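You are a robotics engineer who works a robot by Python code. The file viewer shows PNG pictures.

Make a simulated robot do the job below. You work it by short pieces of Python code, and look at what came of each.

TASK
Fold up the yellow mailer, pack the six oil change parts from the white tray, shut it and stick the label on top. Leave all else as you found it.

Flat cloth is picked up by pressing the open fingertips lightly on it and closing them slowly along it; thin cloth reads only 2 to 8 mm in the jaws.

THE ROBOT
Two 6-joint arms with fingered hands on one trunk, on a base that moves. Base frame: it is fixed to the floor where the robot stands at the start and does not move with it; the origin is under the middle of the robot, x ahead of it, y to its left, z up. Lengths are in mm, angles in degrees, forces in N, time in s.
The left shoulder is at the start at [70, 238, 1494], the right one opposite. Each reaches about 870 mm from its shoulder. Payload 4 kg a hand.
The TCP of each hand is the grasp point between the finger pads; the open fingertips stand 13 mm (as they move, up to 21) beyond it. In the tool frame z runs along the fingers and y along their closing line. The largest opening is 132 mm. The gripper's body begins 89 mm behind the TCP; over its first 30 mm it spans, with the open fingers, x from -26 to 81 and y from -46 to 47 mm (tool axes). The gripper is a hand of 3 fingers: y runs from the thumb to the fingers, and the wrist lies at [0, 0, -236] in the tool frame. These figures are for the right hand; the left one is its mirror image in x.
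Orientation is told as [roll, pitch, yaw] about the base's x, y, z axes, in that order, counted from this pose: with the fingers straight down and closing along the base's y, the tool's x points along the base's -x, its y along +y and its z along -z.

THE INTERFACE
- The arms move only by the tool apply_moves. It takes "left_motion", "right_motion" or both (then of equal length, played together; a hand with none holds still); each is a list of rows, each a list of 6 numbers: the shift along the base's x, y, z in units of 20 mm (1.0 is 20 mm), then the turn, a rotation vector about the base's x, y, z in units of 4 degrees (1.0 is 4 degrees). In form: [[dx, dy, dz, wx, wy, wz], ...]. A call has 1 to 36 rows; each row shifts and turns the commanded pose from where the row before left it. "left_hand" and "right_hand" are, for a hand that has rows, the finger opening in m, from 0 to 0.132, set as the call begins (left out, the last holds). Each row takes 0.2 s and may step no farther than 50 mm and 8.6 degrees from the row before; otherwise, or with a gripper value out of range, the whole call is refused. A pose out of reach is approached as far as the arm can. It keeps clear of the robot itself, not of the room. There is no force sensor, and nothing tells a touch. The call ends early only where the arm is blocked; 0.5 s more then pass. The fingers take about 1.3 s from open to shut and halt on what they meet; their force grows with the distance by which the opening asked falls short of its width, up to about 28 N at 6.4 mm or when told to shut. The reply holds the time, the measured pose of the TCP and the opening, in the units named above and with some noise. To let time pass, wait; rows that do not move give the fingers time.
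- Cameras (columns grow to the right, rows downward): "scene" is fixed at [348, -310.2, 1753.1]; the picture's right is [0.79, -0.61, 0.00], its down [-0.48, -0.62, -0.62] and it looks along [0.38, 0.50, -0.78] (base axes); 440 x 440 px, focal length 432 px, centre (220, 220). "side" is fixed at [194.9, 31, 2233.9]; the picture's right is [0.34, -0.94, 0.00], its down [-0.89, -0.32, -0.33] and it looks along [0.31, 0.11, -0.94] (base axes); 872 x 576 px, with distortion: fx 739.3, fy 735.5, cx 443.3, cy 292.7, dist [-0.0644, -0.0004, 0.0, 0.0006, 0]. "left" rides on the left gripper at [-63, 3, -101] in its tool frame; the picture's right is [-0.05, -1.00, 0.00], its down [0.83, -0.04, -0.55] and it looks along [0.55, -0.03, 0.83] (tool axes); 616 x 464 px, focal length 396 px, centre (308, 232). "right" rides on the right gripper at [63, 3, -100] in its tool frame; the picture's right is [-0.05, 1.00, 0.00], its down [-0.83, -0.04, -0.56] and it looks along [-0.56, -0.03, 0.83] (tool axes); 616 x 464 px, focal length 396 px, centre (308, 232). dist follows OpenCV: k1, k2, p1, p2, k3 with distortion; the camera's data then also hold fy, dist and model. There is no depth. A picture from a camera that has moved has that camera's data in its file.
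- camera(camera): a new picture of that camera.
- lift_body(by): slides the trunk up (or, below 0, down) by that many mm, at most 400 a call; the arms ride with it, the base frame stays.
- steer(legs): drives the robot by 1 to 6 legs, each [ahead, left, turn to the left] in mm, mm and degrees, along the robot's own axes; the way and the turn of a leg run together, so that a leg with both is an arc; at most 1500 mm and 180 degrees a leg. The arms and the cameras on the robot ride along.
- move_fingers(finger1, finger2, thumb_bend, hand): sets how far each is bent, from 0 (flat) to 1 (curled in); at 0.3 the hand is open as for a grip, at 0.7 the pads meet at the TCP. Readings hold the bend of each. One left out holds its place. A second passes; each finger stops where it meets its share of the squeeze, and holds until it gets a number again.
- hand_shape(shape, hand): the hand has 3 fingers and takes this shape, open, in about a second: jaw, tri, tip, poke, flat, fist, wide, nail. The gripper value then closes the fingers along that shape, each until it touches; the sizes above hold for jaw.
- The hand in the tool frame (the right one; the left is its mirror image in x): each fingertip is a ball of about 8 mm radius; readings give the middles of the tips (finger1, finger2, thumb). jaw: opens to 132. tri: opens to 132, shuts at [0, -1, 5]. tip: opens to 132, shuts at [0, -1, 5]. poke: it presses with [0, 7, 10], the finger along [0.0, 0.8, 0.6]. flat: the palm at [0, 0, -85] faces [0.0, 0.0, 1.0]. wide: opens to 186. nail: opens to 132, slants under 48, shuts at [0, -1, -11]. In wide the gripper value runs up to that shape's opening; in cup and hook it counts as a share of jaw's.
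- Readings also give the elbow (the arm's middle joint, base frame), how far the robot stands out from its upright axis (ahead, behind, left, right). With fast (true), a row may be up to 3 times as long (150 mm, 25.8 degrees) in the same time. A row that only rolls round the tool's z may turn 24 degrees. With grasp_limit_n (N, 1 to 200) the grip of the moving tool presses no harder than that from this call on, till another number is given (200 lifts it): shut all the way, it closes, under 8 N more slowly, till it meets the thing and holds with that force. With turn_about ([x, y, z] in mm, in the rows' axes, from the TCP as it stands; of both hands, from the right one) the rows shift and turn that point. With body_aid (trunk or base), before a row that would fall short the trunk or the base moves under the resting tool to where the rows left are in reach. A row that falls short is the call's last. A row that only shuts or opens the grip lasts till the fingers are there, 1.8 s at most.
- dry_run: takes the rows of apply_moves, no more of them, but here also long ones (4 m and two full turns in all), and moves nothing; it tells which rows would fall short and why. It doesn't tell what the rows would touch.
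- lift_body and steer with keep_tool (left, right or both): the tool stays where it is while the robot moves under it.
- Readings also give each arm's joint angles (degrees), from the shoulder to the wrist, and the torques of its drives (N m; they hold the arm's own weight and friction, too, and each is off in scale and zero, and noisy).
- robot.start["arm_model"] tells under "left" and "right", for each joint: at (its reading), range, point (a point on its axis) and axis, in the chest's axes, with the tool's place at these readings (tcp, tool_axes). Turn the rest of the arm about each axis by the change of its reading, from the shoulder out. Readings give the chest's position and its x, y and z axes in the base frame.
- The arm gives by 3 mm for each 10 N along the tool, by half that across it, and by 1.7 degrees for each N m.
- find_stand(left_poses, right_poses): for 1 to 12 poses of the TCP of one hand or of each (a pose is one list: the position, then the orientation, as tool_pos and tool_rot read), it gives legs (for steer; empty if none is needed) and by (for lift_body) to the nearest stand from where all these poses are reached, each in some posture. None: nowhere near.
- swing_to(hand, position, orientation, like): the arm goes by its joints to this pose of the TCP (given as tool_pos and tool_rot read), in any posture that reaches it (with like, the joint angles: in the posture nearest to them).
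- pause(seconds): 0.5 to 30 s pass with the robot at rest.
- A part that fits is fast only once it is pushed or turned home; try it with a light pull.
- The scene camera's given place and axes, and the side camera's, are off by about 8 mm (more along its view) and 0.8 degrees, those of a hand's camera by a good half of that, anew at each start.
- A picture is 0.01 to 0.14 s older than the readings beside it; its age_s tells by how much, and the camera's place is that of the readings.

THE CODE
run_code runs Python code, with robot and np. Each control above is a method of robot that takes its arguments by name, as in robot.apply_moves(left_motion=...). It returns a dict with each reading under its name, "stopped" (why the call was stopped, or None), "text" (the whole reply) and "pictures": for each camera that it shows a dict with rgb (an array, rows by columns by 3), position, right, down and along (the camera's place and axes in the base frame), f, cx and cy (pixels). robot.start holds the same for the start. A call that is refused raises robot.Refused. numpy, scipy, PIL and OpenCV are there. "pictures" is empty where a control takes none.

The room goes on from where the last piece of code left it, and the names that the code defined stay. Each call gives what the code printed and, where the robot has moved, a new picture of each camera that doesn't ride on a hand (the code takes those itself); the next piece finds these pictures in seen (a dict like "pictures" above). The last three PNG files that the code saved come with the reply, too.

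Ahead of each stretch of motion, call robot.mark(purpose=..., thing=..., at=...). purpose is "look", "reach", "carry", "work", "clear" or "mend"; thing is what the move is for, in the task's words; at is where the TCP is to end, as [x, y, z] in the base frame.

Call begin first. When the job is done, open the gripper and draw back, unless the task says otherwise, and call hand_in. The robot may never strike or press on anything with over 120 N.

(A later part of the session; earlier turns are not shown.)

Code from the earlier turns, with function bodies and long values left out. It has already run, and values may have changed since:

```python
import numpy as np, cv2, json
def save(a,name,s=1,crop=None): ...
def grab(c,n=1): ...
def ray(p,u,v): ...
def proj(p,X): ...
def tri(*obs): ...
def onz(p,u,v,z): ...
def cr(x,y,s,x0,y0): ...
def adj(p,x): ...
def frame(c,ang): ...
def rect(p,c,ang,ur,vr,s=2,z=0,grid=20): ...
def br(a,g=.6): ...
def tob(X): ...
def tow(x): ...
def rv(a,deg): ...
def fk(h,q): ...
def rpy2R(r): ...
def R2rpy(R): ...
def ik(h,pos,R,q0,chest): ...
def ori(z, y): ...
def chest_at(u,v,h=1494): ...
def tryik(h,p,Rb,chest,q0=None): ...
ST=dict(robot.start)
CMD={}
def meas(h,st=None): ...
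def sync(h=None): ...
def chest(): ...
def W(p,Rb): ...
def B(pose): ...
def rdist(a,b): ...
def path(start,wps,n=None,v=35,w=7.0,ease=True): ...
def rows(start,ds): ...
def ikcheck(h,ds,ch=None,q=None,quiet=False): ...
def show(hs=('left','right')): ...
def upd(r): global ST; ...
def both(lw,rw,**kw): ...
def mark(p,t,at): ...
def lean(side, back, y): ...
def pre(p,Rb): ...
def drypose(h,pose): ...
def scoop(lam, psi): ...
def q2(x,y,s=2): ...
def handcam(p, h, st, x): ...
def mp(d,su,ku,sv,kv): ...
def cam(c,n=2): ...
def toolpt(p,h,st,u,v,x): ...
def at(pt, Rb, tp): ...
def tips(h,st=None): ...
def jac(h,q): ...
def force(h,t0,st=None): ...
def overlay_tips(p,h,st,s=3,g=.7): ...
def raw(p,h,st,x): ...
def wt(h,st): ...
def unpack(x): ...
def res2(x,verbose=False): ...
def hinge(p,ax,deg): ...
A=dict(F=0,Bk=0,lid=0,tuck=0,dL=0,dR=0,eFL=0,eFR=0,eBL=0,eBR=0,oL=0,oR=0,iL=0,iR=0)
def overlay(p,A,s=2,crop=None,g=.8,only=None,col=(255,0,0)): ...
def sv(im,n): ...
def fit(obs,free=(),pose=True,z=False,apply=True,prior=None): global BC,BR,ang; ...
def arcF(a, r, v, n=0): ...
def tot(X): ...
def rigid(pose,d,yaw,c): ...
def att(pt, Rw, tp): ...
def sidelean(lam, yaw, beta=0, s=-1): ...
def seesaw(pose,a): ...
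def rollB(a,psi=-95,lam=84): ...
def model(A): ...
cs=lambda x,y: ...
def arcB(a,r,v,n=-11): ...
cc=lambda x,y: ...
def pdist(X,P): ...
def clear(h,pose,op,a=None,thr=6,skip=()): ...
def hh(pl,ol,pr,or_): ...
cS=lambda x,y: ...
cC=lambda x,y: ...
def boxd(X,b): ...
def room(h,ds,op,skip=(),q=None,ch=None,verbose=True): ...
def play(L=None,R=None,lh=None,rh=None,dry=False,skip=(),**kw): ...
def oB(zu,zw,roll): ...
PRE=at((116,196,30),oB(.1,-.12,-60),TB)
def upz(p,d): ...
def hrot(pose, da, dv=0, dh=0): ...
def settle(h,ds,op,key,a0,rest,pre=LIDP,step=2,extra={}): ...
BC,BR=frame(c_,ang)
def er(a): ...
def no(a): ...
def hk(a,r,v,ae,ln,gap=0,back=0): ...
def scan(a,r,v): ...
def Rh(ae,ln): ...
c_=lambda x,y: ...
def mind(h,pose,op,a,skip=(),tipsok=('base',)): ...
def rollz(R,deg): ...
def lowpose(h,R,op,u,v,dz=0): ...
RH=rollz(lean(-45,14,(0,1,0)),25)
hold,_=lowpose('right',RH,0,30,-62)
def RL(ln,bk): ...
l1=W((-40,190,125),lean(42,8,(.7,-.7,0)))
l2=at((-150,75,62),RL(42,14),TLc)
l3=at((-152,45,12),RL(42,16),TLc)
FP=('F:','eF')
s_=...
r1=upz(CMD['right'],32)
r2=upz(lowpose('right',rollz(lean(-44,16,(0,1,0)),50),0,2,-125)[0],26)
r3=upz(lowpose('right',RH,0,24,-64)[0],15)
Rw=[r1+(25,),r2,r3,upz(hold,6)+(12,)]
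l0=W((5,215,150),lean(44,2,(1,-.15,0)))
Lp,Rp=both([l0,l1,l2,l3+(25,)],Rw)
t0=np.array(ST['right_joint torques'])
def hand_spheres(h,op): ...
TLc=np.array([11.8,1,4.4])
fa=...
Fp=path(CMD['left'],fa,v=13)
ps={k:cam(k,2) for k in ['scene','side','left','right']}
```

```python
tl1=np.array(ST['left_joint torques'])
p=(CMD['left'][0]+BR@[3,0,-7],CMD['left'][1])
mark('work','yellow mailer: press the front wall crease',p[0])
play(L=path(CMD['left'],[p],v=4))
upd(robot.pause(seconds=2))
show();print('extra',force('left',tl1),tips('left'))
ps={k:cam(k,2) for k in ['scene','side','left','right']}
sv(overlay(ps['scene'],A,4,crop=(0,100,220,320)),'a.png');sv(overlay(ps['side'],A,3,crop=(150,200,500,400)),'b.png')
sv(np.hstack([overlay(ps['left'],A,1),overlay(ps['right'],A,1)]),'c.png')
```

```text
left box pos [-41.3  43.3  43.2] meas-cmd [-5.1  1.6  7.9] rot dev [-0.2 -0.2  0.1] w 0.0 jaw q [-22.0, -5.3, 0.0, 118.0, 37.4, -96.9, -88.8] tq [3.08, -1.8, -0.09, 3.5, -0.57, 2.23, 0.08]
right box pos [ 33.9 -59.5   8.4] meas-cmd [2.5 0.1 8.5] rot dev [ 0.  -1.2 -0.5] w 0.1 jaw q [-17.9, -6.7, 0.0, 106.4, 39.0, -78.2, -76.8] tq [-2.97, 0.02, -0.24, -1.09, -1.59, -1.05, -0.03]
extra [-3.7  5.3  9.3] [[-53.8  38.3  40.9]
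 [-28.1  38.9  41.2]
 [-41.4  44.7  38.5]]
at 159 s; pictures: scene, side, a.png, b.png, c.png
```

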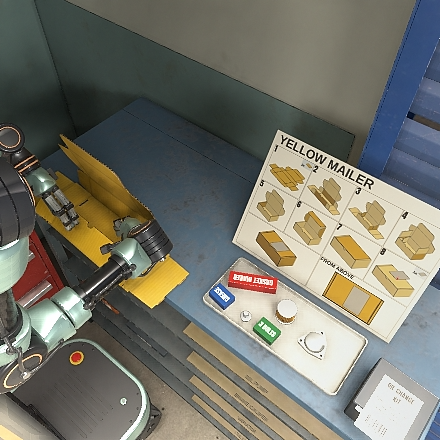

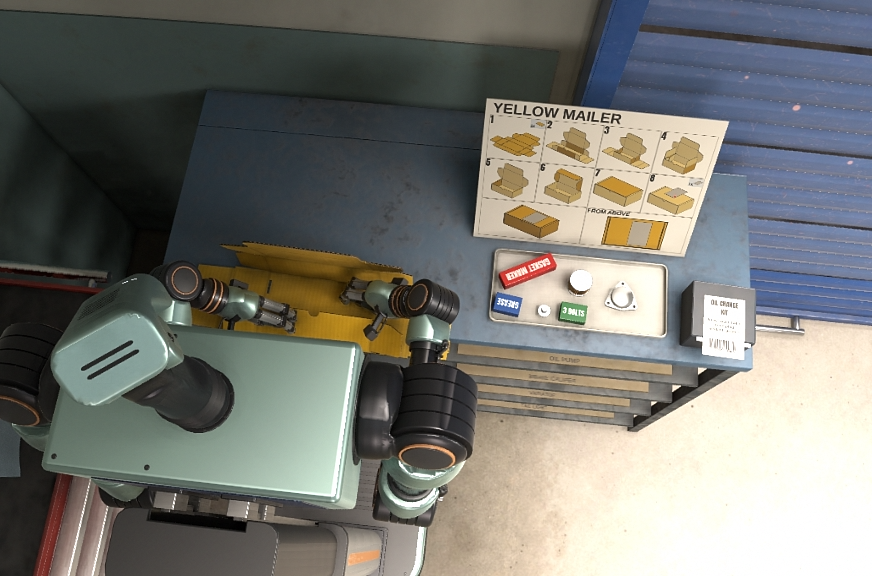

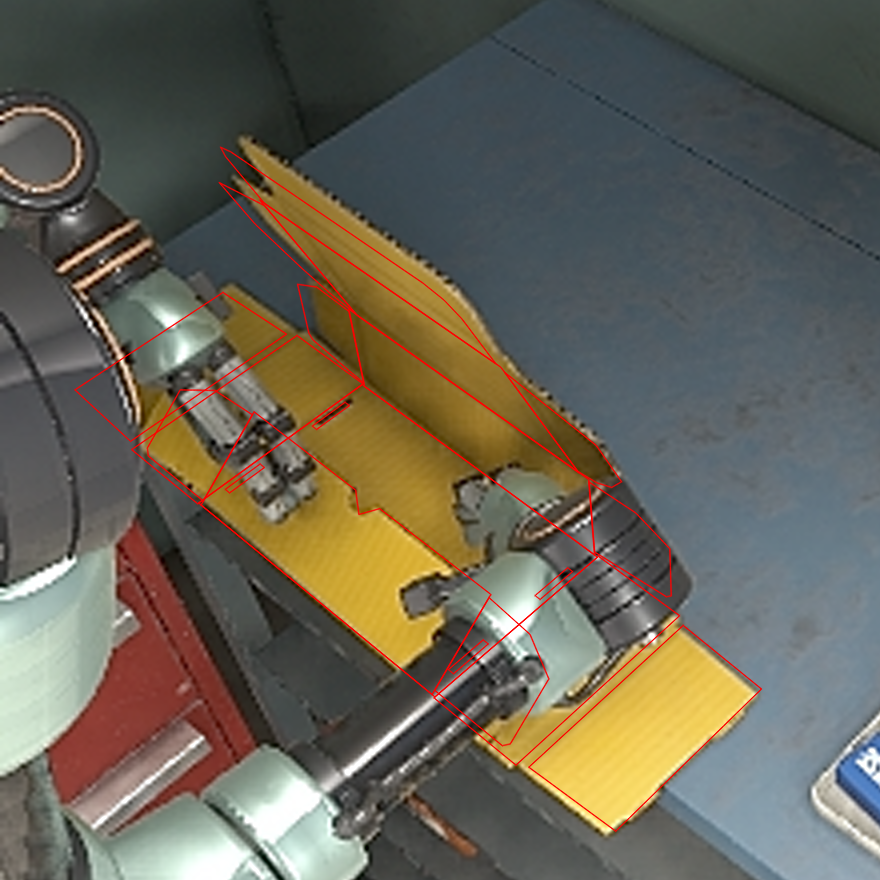

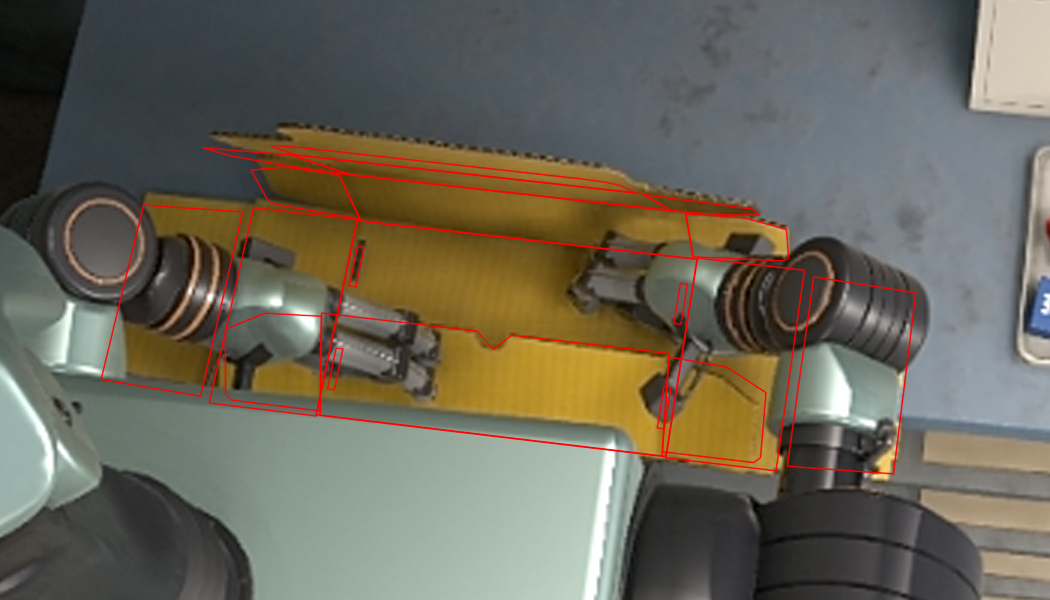

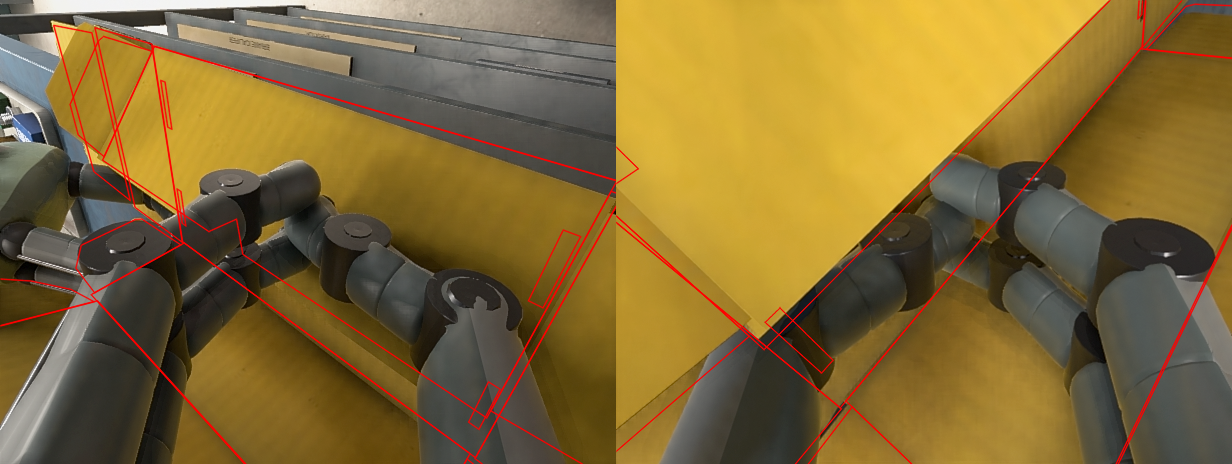

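```python
wp=[at(arcF(a,r,v,-10),RL(ln,bk),TLc) for a,r,v,ln,bk in[(128,55,42,42,1),(108,56,58,42,3),(88,54,85,41,6),(70,46,125,39,8)]]+[at((-104,158,28),RL(36,8),TLc)]
Lp=path(CMD['left'],wp,v=18)
mark('reach','yellow mailer: left front ear',Lp[-1][0]);play(L=Lp)
show()
ps={k:cam(k,2) for k in ['scene','side','left','right']}
A.update(F=84,eFL=-4,eFR=-4)
sv(overlay(ps['scene'],A,4,crop=(0,100,220,320)),'a.png');sv(overlay(ps['side'],A,3,crop=(150,200,500,400)),'b.png')
sv(np.hstack([overlay(ps['left'],A,1),overlay(ps['right'],A,1)]),'c.png')
```

```text
left box pos [-116.7  161.8   30.1] meas-cmd [-0.6  0.4  0.8] rot dev [ 0.  -0.1  0.2] w 0.0 jaw q [-44.4, 32.7, 0.0, 127.2, 58.4, -63.9, -86.0] tq [-2.55, 3.67, -0.17, 6.1, 0.51, 0.14, 0.03]
right box pos [ 34.  -59.6   8.4] meas-cmd [2.6 0.1 8.5] rot dev [ 0.  -1.1 -0.3] w 0.1 jaw q [-18.1, -6.7, 0.0, 106.7, 39.0, -78.3, -76.7] tq [-1.82, -0.01, -0.07, -1.35, -2.18, -0.35, 0.0]
at 167 s; pictures: scene, side, a.png, b.png, c.png
```

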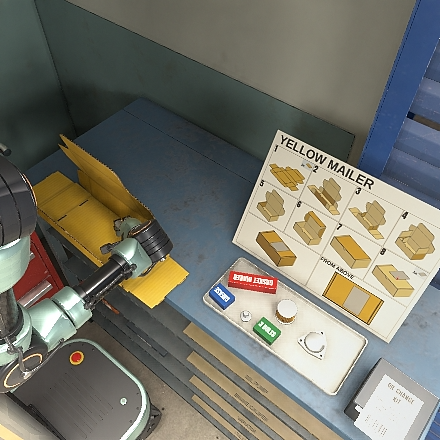

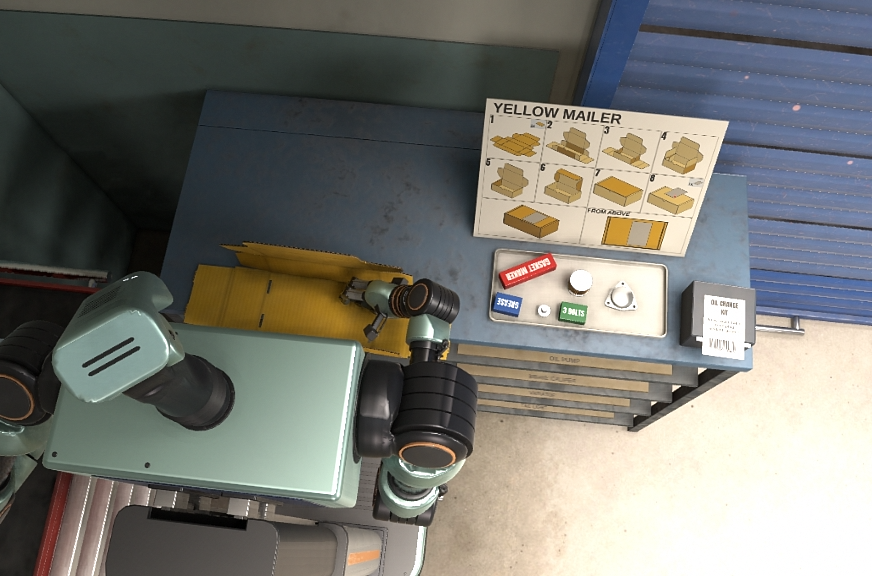

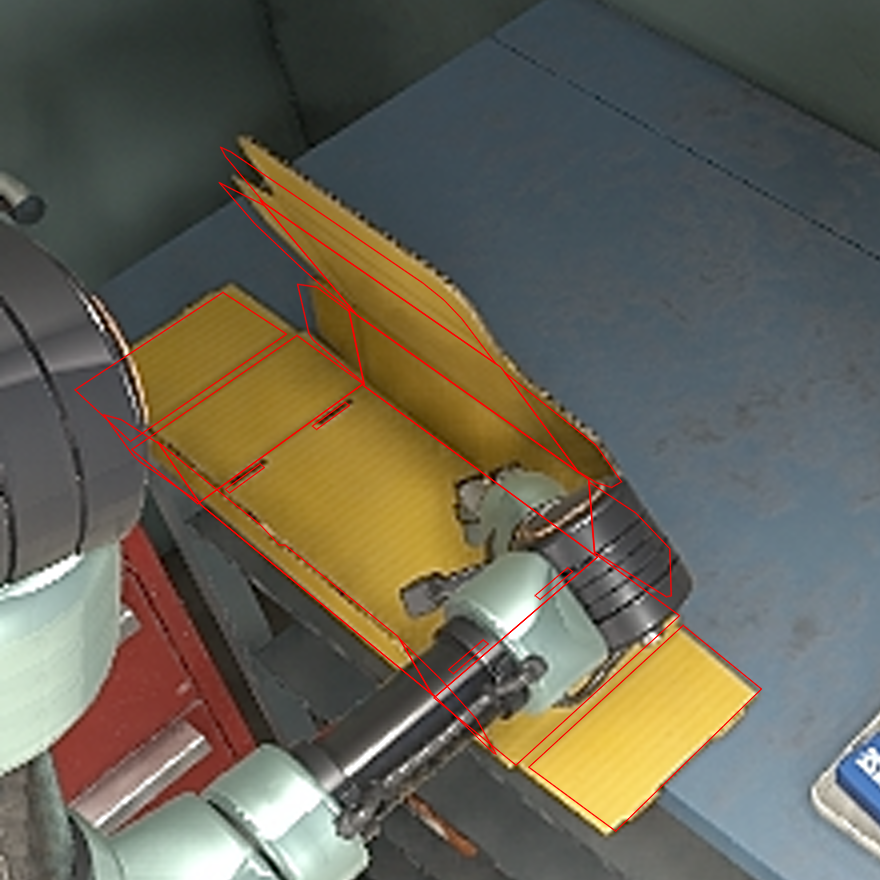

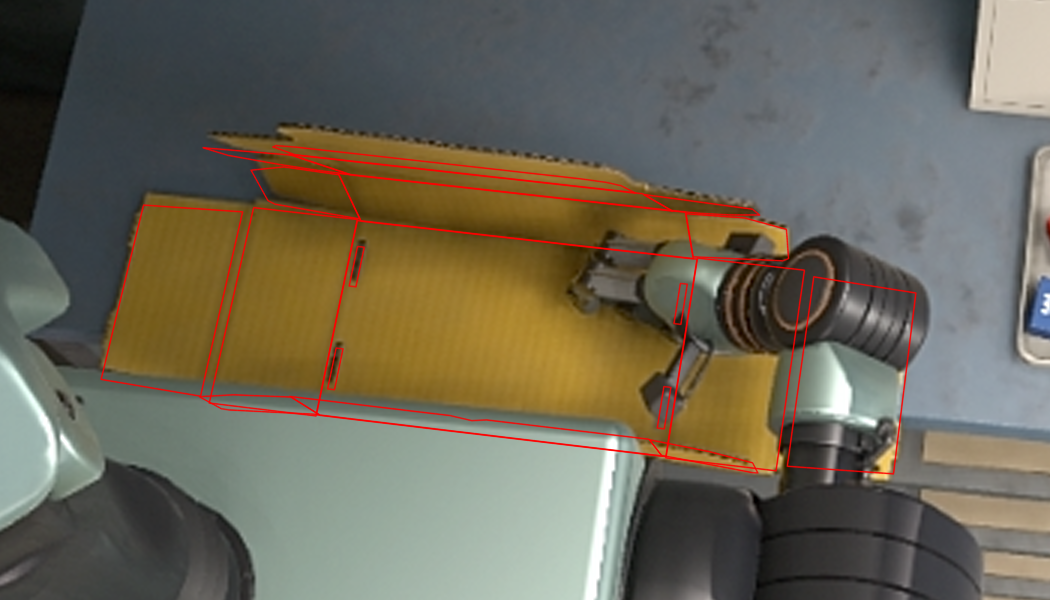

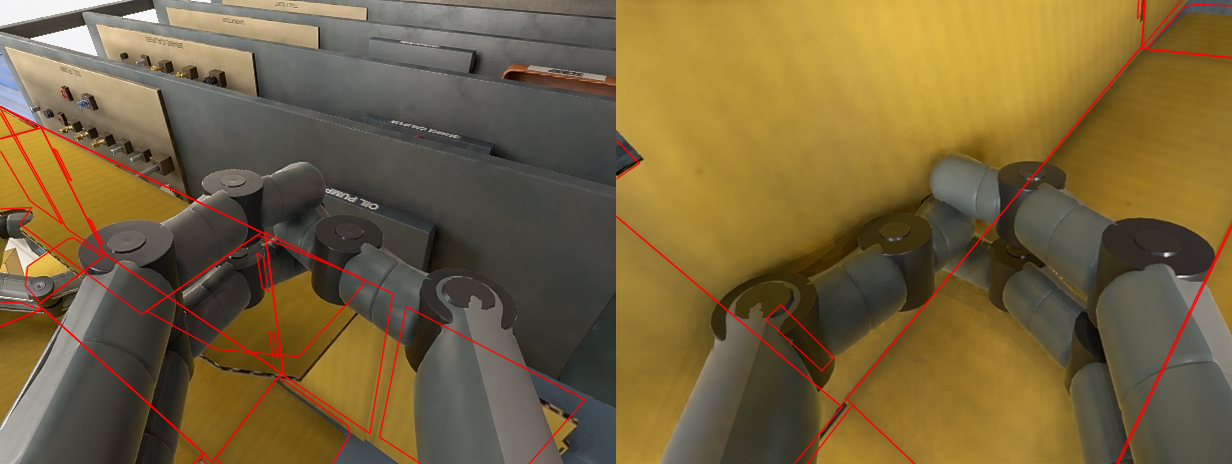

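```python
S,C,Lc,Rc=ps['side'],ps['scene'],ps['left'],ps['right']
fit([(S,'base',(35.1,106.7),s_(358,261)),(S,'base',(-35.1,106.7),s_(335,363)),(S,'iL',(60.6,256.3),s_(147,193)),
(C,'base',(35.1,106.7),c_(334,411)),(C,'base',(-35.1,106.7),c_(246,473)),(C,'iR',(60.6,-256.3),c_(759,692)),(C,'iR',(-60.6,-256.3),c_(607,834)),(C,'iL',(60.6,256.3),c_(231,284)),
(S,'dL',(237.6,162),s_(209,133)),(C,'dL',(237.6,162),c_(232,177)),(C,'F',(-125.4,0),c_(275,543)),(S,'eBL',(117.7,172.4),s_(260,158)),(C,'eBL',(117.7,172.4),c_(313,281)),
(Lc,'eFL',(-117.7,172.4),(303,378)),(Lc,'eFL',(-131.6,146.8),(228,372)),(S,'eFR',(-117.7,-172.4),s_(755,466))],free=('Bk','lid','eBL','eFL','eFR','F'))
print(tot(BC))
sv(overlay(ps['scene'],A,4,crop=(0,100,220,320)),'a.png');sv(overlay(ps['left'],A,2),'c.png')
```

```text
Traceback (most recent call last):
  File "code83", line 3, in <module>
    fit([(S,'base',(35.1,106.7),s_(358,261)),(S,'base',(-35.1,106.7),s_(335,363)),(S,'iL',(60.6,256.3),s_(147,193)),
                                ~~^^^^^^^^^
TypeError: 'tuple' object is not callable
at 167 s; pictures: none, as the robot has not moved
```

```python
sd=lambda x,y:cr(x,y,3,150,200);sc=lambda x,y:cr(x,y,4,0,100)
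def look(n=2,big=None):
    global ps,S,C,Lc,Rc
    ps={k:cam(k,n) for k in ['scene','side','left','right']};S,C,Lc,Rc=ps['side'],ps['scene'],ps['left'],ps['right'];draw(big)
def draw(big=None):
    sv(overlay(C,A,4,crop=(0,100,220,320)),'a.png');sv(overlay(S,A,3,crop=(150,200,500,400)),'b.png')
    sv(overlay(ps[big],A,2) if big else np.hstack([overlay(Lc,A,1),overlay(Rc,A,1)]),'c.png')
fit([(S,'base',(35.1,106.7),sd(358,261)),(S,'base',(-35.1,106.7),sd(335,363)),(S,'iL',(60.6,256.3),sd(147,193)),
(C,'base',(35.1,106.7),sc(334,411)),(C,'base',(-35.1,106.7),sc(246,473)),(C,'iR',(60.6,-256.3),sc(759,692)),(C,'iR',(-60.6,-256.3),sc(607,834)),(C,'iL',(60.6,256.3),sc(231,284)),
(S,'dL',(237.6,162),sd(209,133)),(C,'dL',(237.6,162),sc(232,177)),(C,'F',(-125.4,0),sc(275,543)),(S,'eBL',(117.7,172.4),sd(260,158)),(C,'eBL',(117.7,172.4),sc(313,281)),
(Lc,'eFL',(-117.7,172.4),(303,378)),(Lc,'eFL',(-131.6,146.8),(228,372)),(S,'eFR',(-117.7,-172.4),sd(755,466))],free=('Bk','lid','eBL','eFL','eFR','F'))
print(tot(BC));draw('left')
```

```text
base (35.1, 106.7) [ 0.1 -0.1]; base (-35.1, 106.7) [-0.2 -0.2]; iL (60.6, 256.3) [0.1 0.4]; base (35.1, 106.7) [0.4 0.3]; base (-35.1, 106.7) [0.6 0.1]; iR (60.6, -256.3) [-0.6  0.7]; iR (-60.6, -256.3) [-0.1  0.2]; iL (60.6, 256.3) [0.3 0.7]; dL (237.6, 162) [-0.3  0.2]; dL (237.6, 162) [ 0.3 -0.1]; F (-125.4, 0) [ 2.9 -2. ]; eBL (117.7, 172.4) [-1.1 -0.6]; eBL (117.7, 172.4) [-0.6 -0.8]; eFL (-117.7, 172.4) [0.7 0.5]; eFL (-131.6, 146.8) [-3.6 -0.6]; eFR (-117.7, -172.4) [-2.6 -0.3]; 
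shift [ 1.3  0.4 -1.4 -0. ] {'Bk': 79.7, 'lid': 27.7, 'eBL': -3.7, 'eFL': -3.5, 'eFR': -8.2, 'F': 89.9}
[-143.9   -0.4    0. ]
at 167 s; pictures: a.png, b.png, c.png
```

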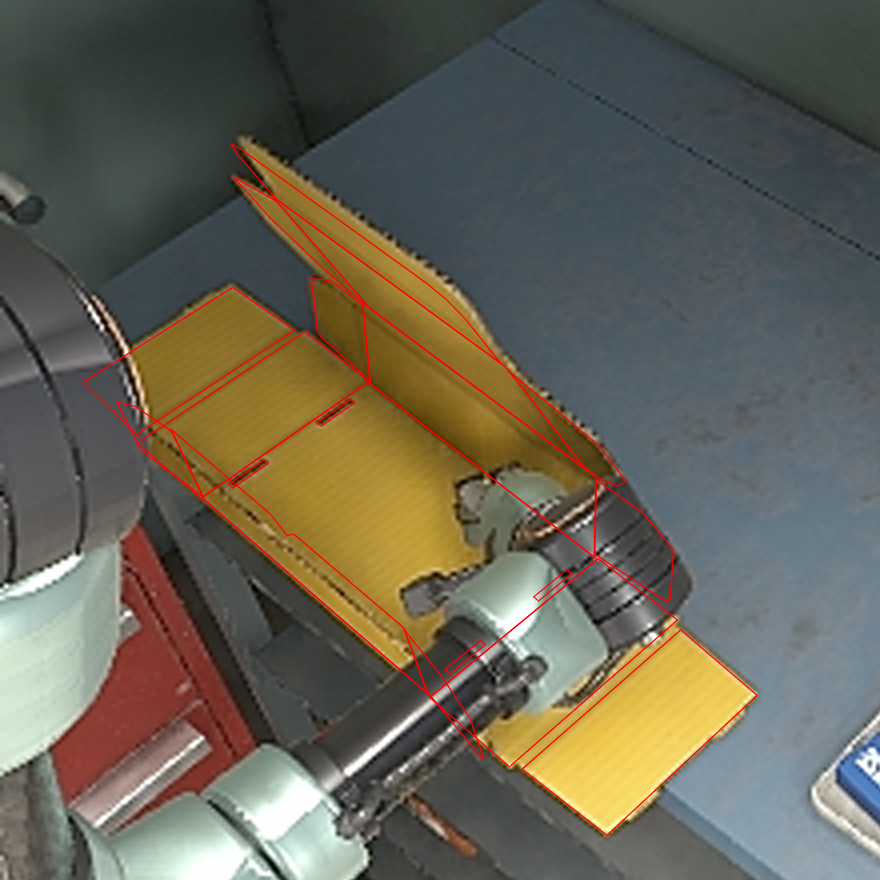

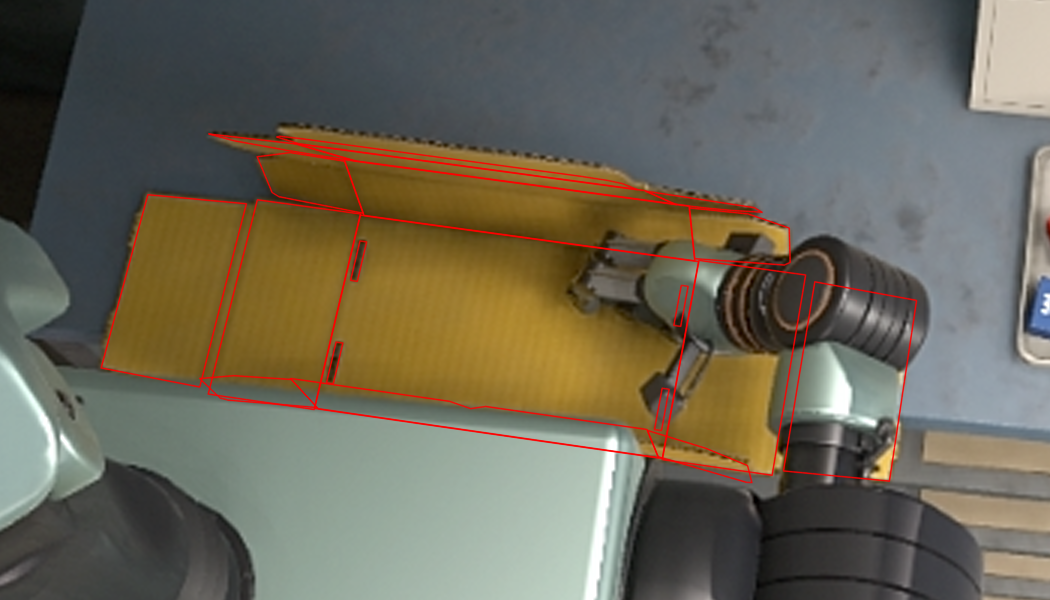

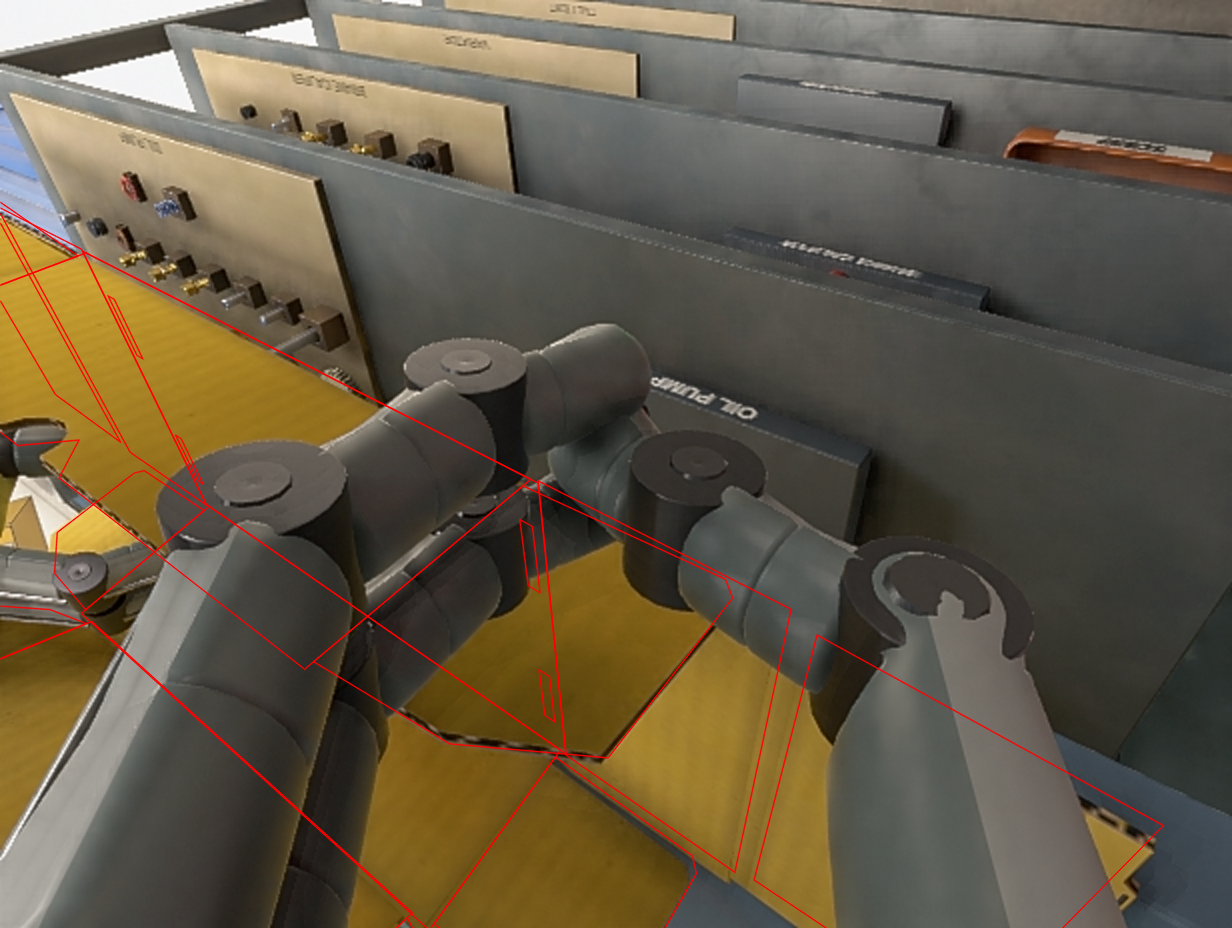

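```python
A.update(F=85,Bk=84,lid=23,eFL=-1,eBL=-8,eFR=-4,eBR=-4)
TM=np.array([0,1,4.4])
def RS(s,ln,bk):return lean(s*ln,bk,(0,-s,0))
def ear(s,f,pts,h=17,ln=43):
    # f=-1 front, +1 back; pts are (distance of tip-bar centre from the middle toward that wall, |v|, tilt)
    return [at((f*u,s*v,h),RS(s,ln,bk),TM) for u,v,bk in pts]
def sim(h,P,op,key,a0,rest,step=2,thr=9):
    for i,(d,s2) in enumerate(zip(P,settle(h,P,op,key,a0,rest,pre=(key[:2],) if 0 else PRE[key],step=step))):
        print(i,B(d)[0].round(),s2,[c for c in clear(h,d,op,{key:s2[0]},thr=thr) if not c.startswith(key+':') and 'tip' not in c.split(':')[1] or (c.split(':')[0] not in(key,'base','table','oL','oR','iL','iR'))])
PRE={'eFL':('eF',),'eFR':('eF',),'eBL':('eB',),'eBR':('eB',)}
EF=ear(1,-1,[(94,159,6),(64,155,4),(42,142,2),(26,122,0),(20,104,-2),(20,90,-3)])
EF2=ear(1,-1,[(20,70,-3)])
P=path(CMD['left'],EF,v=17);P2=path(EF[-1],EF2,v=8)
q,_=ikcheck('left',P+P2);room('left',P+P2,0)
sim('left',P+P2,0,'eFL',0,0)
TRN=ear(1,-1,[(20,100,-2),(16,135,0)])+ear(1,1,[(50,186,6),(100,196,10),(116,176,10)],h=20)
EB=ear(1,1,[(104,159,10),(66,155,10),(43,142,10),(27,122,10),(21,104,10),(21,70,10)])
P3=path(EF2[-1],TRN,v=32);P4=path(TRN[-1],EB,v=17)
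ikcheck('left',P3+P4,q=q);room('left',P3+P4,0,q=q)
A['eFL']=88
print([(i,c) for i,d in enumerate(P3) for c in clear('left',d,0,thr=8) if c[:2] not in('eF','ba','oL','iL','ta')])
sim('left',P4,0,'eBL',-8,-8);A['eFL']=-1
```

```text
left rows 14 ik err 0.0 margin 13 maxstep 6 end q [-14.   3.   0. 108.  47. -96. -87.] []
left room {}
0 [-114.  159.   27.] (0, []) []
1 [-99. 162.  21.] (0, []) []
2 [-84. 161.  20.] (12, ['eFL:B1 -0']) []
3 [-68. 159.  20.] (30, ['eFL:Btip -0']) []
4 [-53. 152.  20.] (48, ['eFL:Btip -1']) []
5 [-40. 144.  20.] (66, ['eFL:Btip -1']) []
6 [-30. 131.  20.] (84, ['eFL:Btip -0']) []
7 [-23. 117.  20.] (104, ['eFL:Atip -0']) []
8 [-20. 102.  20.] (126, ['eFL:Atip -0']) []
9 [-20.  94.  20.] (134, ['eFL:Atip -1']) []
10 [-20.  90.  20.] (138, ['eFL:Atip -1']) []
11 [-20.  84.  20.] (144, ['eFL:Atip -0']) []
12 [-20.  77.  20.] (148, ['eFL:Atip -1']) []
13 [-20.  74.  20.] (150, ['eFL:Atip -1']) []
left rows 20 ik err 0.0 margin 12 maxstep 6 end q [-14.   3.   0. 107.  46. -86. -96.] []
left room {}
[]
0 [111. 173.  21.] (-8, []) []
1 [100. 162.  20.] (6, ['eBL:A1 -0']) []
2 [ 84. 161.  20.] (24, ['eBL:A1 -0']) []
3 [ 67. 159.  20.] (38, ['eBL:A1 -2']) []
4 [ 53. 151.  20.] (54, ['eBL:A1 -1']) []
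5 [ 40. 142.  20.] (68, ['eBL:A1 -1']) []
6 [ 29. 129.  20.] (86, ['eBL:Atip -0']) []
7 [ 23. 114.  20.] (108, ['eBL:Btip -1']) ['eFL:A1 2']
8 [21. 98. 20.] (130, ['eBL:Btip -1']) ['eFL:A1 3']
9 [21. 82. 20.] (146, ['eBL:Btip -0']) []
10 [21. 74. 20.] (150, ['eBL:Btip -1']) []
at 167 s; pictures: none, as the robot has not moved
```

```python
mark('work','yellow mailer: fold the left front ear in',EF[-1][0]);play(L=P)
A['eFL']=134;look()
sv(overlay(C,A,8,crop=(25,165,135,275)),'a.png');show(['left'])
```

```text
left box pos [-20.6  94.   22.9] meas-cmd [-0.7  0.3  3.4] rot dev [0.2 0.1 0.2] w 0.0 jaw q [-15.2, 8.1, 0.0, 108.7, 50.9, -94.7, -85.6] tq [3.03, 0.87, -0.17, 6.31, 0.65, -0.26, 0.03]
at 176 s; pictures: scene, side, b.png, c.png, a.png
```

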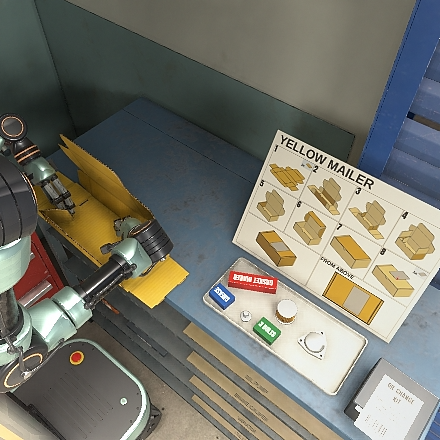

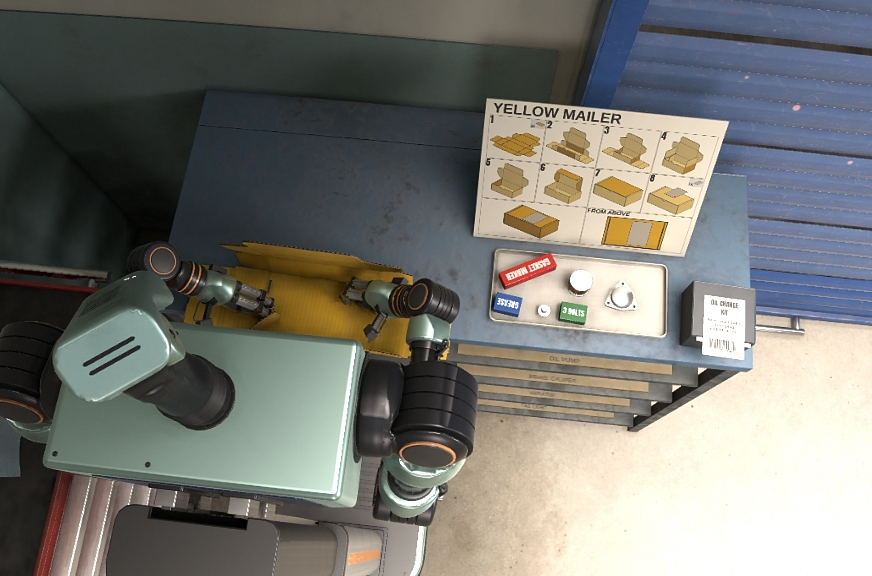

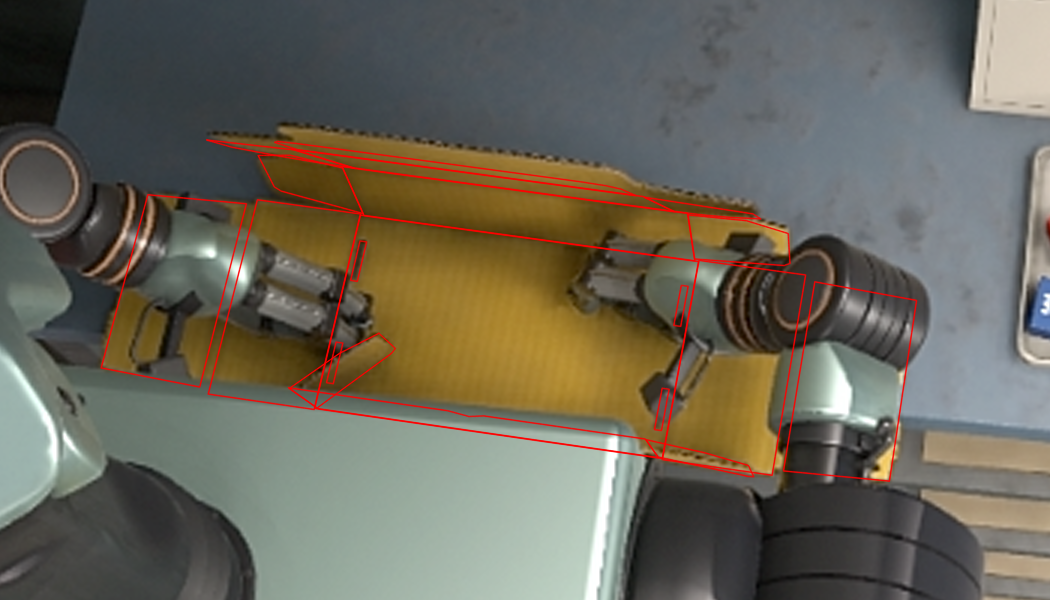

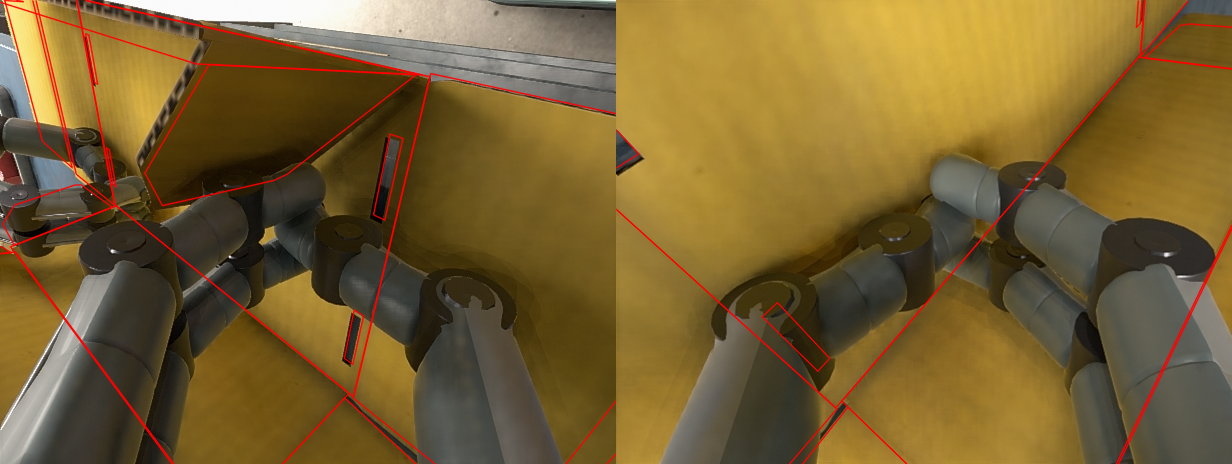

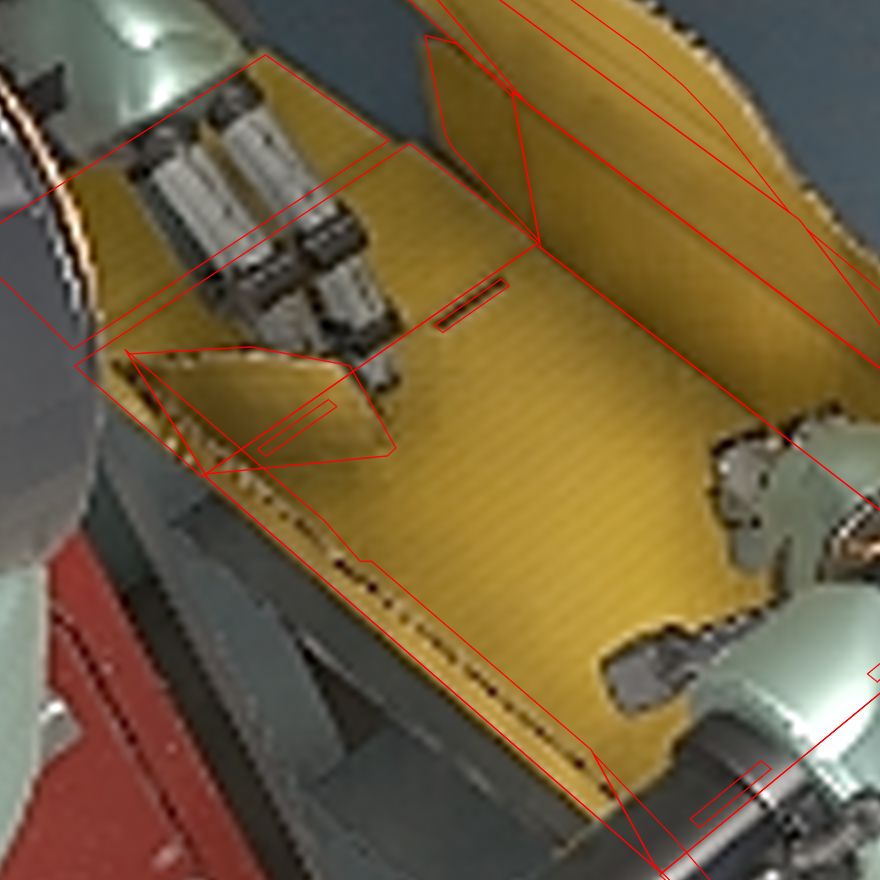

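```python
EF2=ear(1,-1,[(21,69,-4)],h=13,ln=45)
P2=path(CMD['left'],EF2,v=8);P2+=[P2[-1]]*4
play(L=P2)
A['eFL']=150;look();sv(overlay(C,A,8,crop=(25,165,135,275)),'a.png');im1=overlay(Lc,A,1)
TRN=ear(1,-1,[(19,100,-2),(14,135,0)],h=15)+ear(1,1,[(50,186,0),(100,197,-2),(114,178,-3)],h=16)
P3=path(CMD['left'],TRN,v=30)
mark('reach','yellow mailer: left back ear',P3[-1][0]);play(L=P3)
A['eFL']=88;look();sv(overlay(C,A,8,crop=(25,165,135,275)),'a.png');sv(np.hstack([im1,overlay(Lc,A,1)]),'c.png')
```

```text
at 192 s; pictures: scene, side, b.png, a.png, c.png
```

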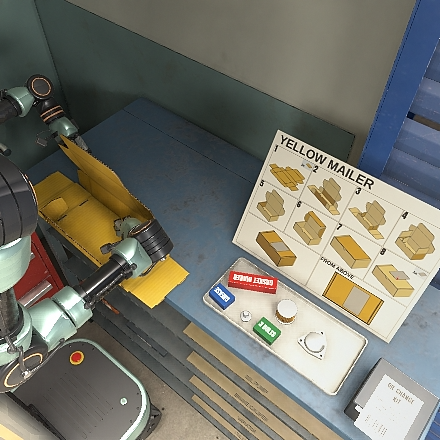

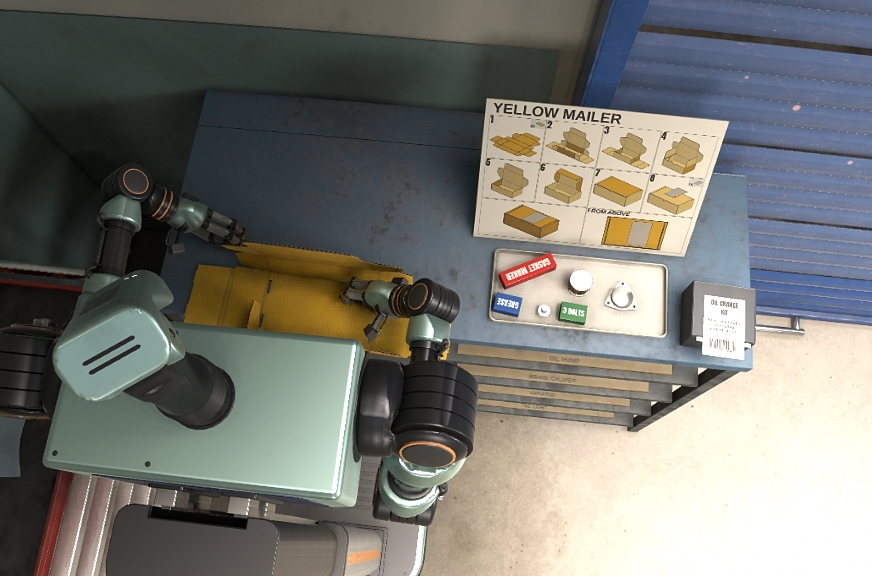

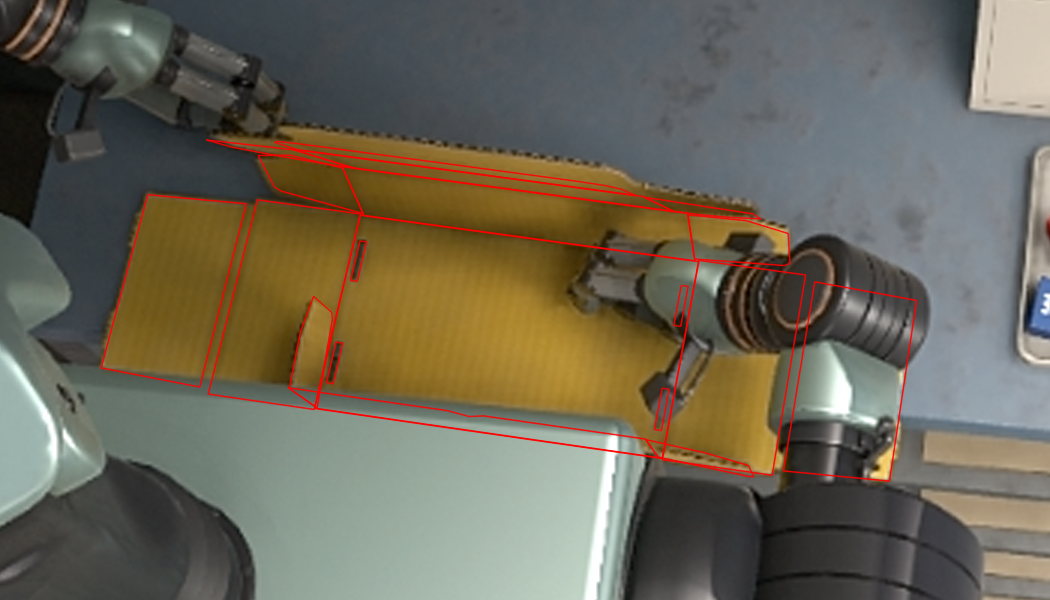

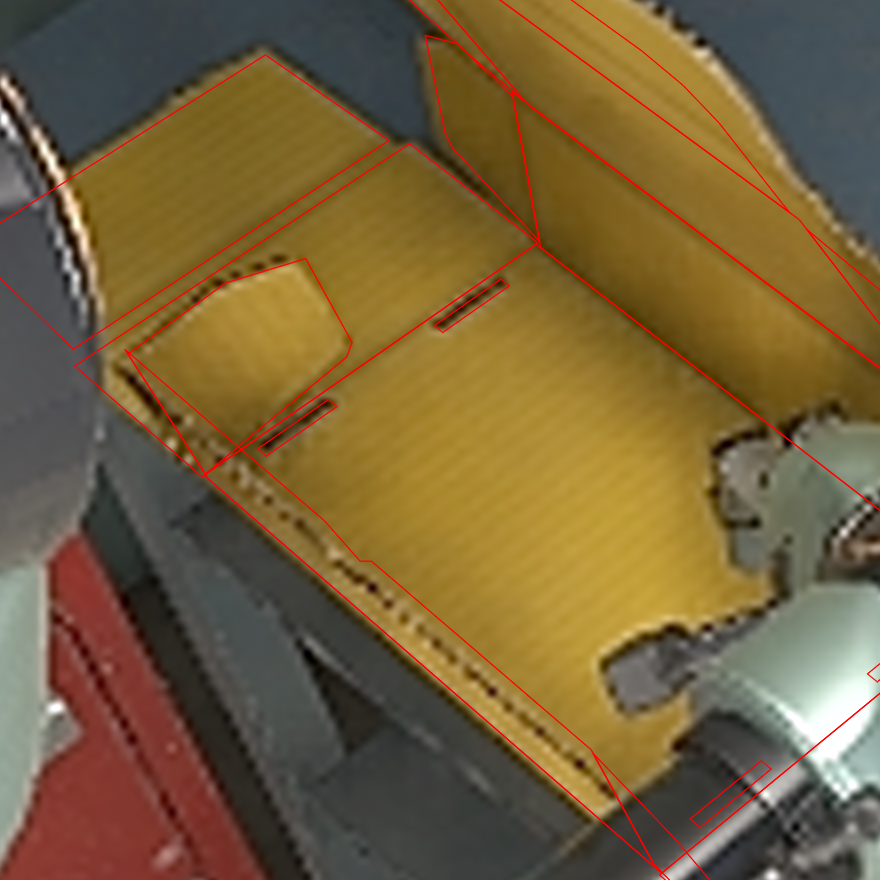

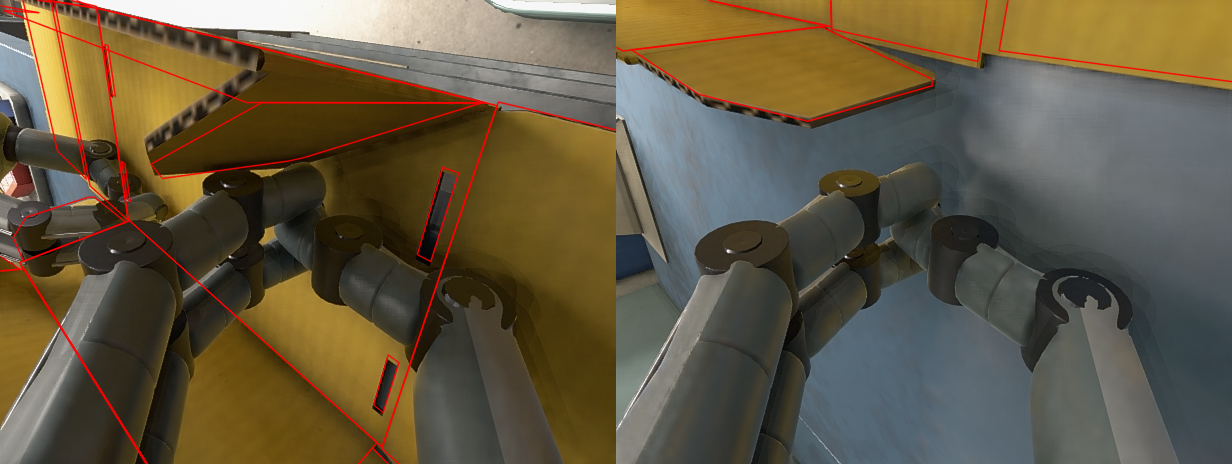

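```python
A.update(F=82,eFL=87)
EB=ear(1,1,[(102,159,-3),(66,155,-3),(43,142,-1),(27,122,2),(22,102,4)],h=15)+[ear(1,1,[(22,69,5)],h=13,ln=45)[0]+(10,)]
P4=path(CMD['left'],EB,v=17);P4+=[P4[-1]]*5
sim('left',P4[:-5],0,'eBL',-8,-8)
mark('work','yellow mailer: fold the left back ear in',EB[-1][0]);play(L=P4)
A['eBL']=150;look();sv(overlay(C,A,8,crop=(25,150,135,260)),'a.png');show()
```

```text
0 [110. 175.  18.] (-8, []) []
1 [101. 163.  18.] (-4, ['eBL:A1 -0']) []
2 [ 86. 161.  18.] (12, ['eBL:A1 -1']) []
3 [ 70. 159.  18.] (28, ['eBL:A1 -1']) []
4 [ 56. 153.  18.] (46, ['eBL:Atip -1']) []
5 [ 43. 145.  18.] (64, ['eBL:Atip -0']) []
6 [ 33. 133.  18.] (80, ['eBL:Atip -2']) ['dL:B0 9']
7 [ 25. 120.  18.] (100, ['eBL:Btip -0']) []
8 [ 22. 105.  17.] (122, ['eBL:Btip -1']) ['eFL:A1 7', 'oL:T2 8']
9 [22. 96. 17.] (134, ['eBL:Btip -1']) []
10 [22. 87. 16.] (144, ['eBL:Btip -0']) []
11 [22. 77. 16.] (150, ['eBL:Btip -1']) []
12 [22. 73. 15.] (152, ['eBL:Btip -1']) []
left box pos [19.1 73.9 16.9] meas-cmd [-2.7  1.1  1.5] rot dev [0.2 0.3 0.1] w 0.0 jaw q [-12.1, 4.0, 0.0, 104.1, 48.8, -89.3, -93.0] tq [4.02, 0.16, -0.16, 6.38, 0.69, 0.03, -0.02]
right box pos [ 34.3 -59.    8.3] meas-cmd [2.7 0.3 8.4] rot dev [ 0.  -0.8 -0.2] w 0.1 jaw q [-18.0, -6.8, 0.0, 106.6, 38.9, -78.5, -76.7] tq [-1.9, 0.48, -0.18, -1.1, -2.19, -0.11, 0.05]
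at 202 s; pictures: scene, side, b.png, c.png, a.png
```

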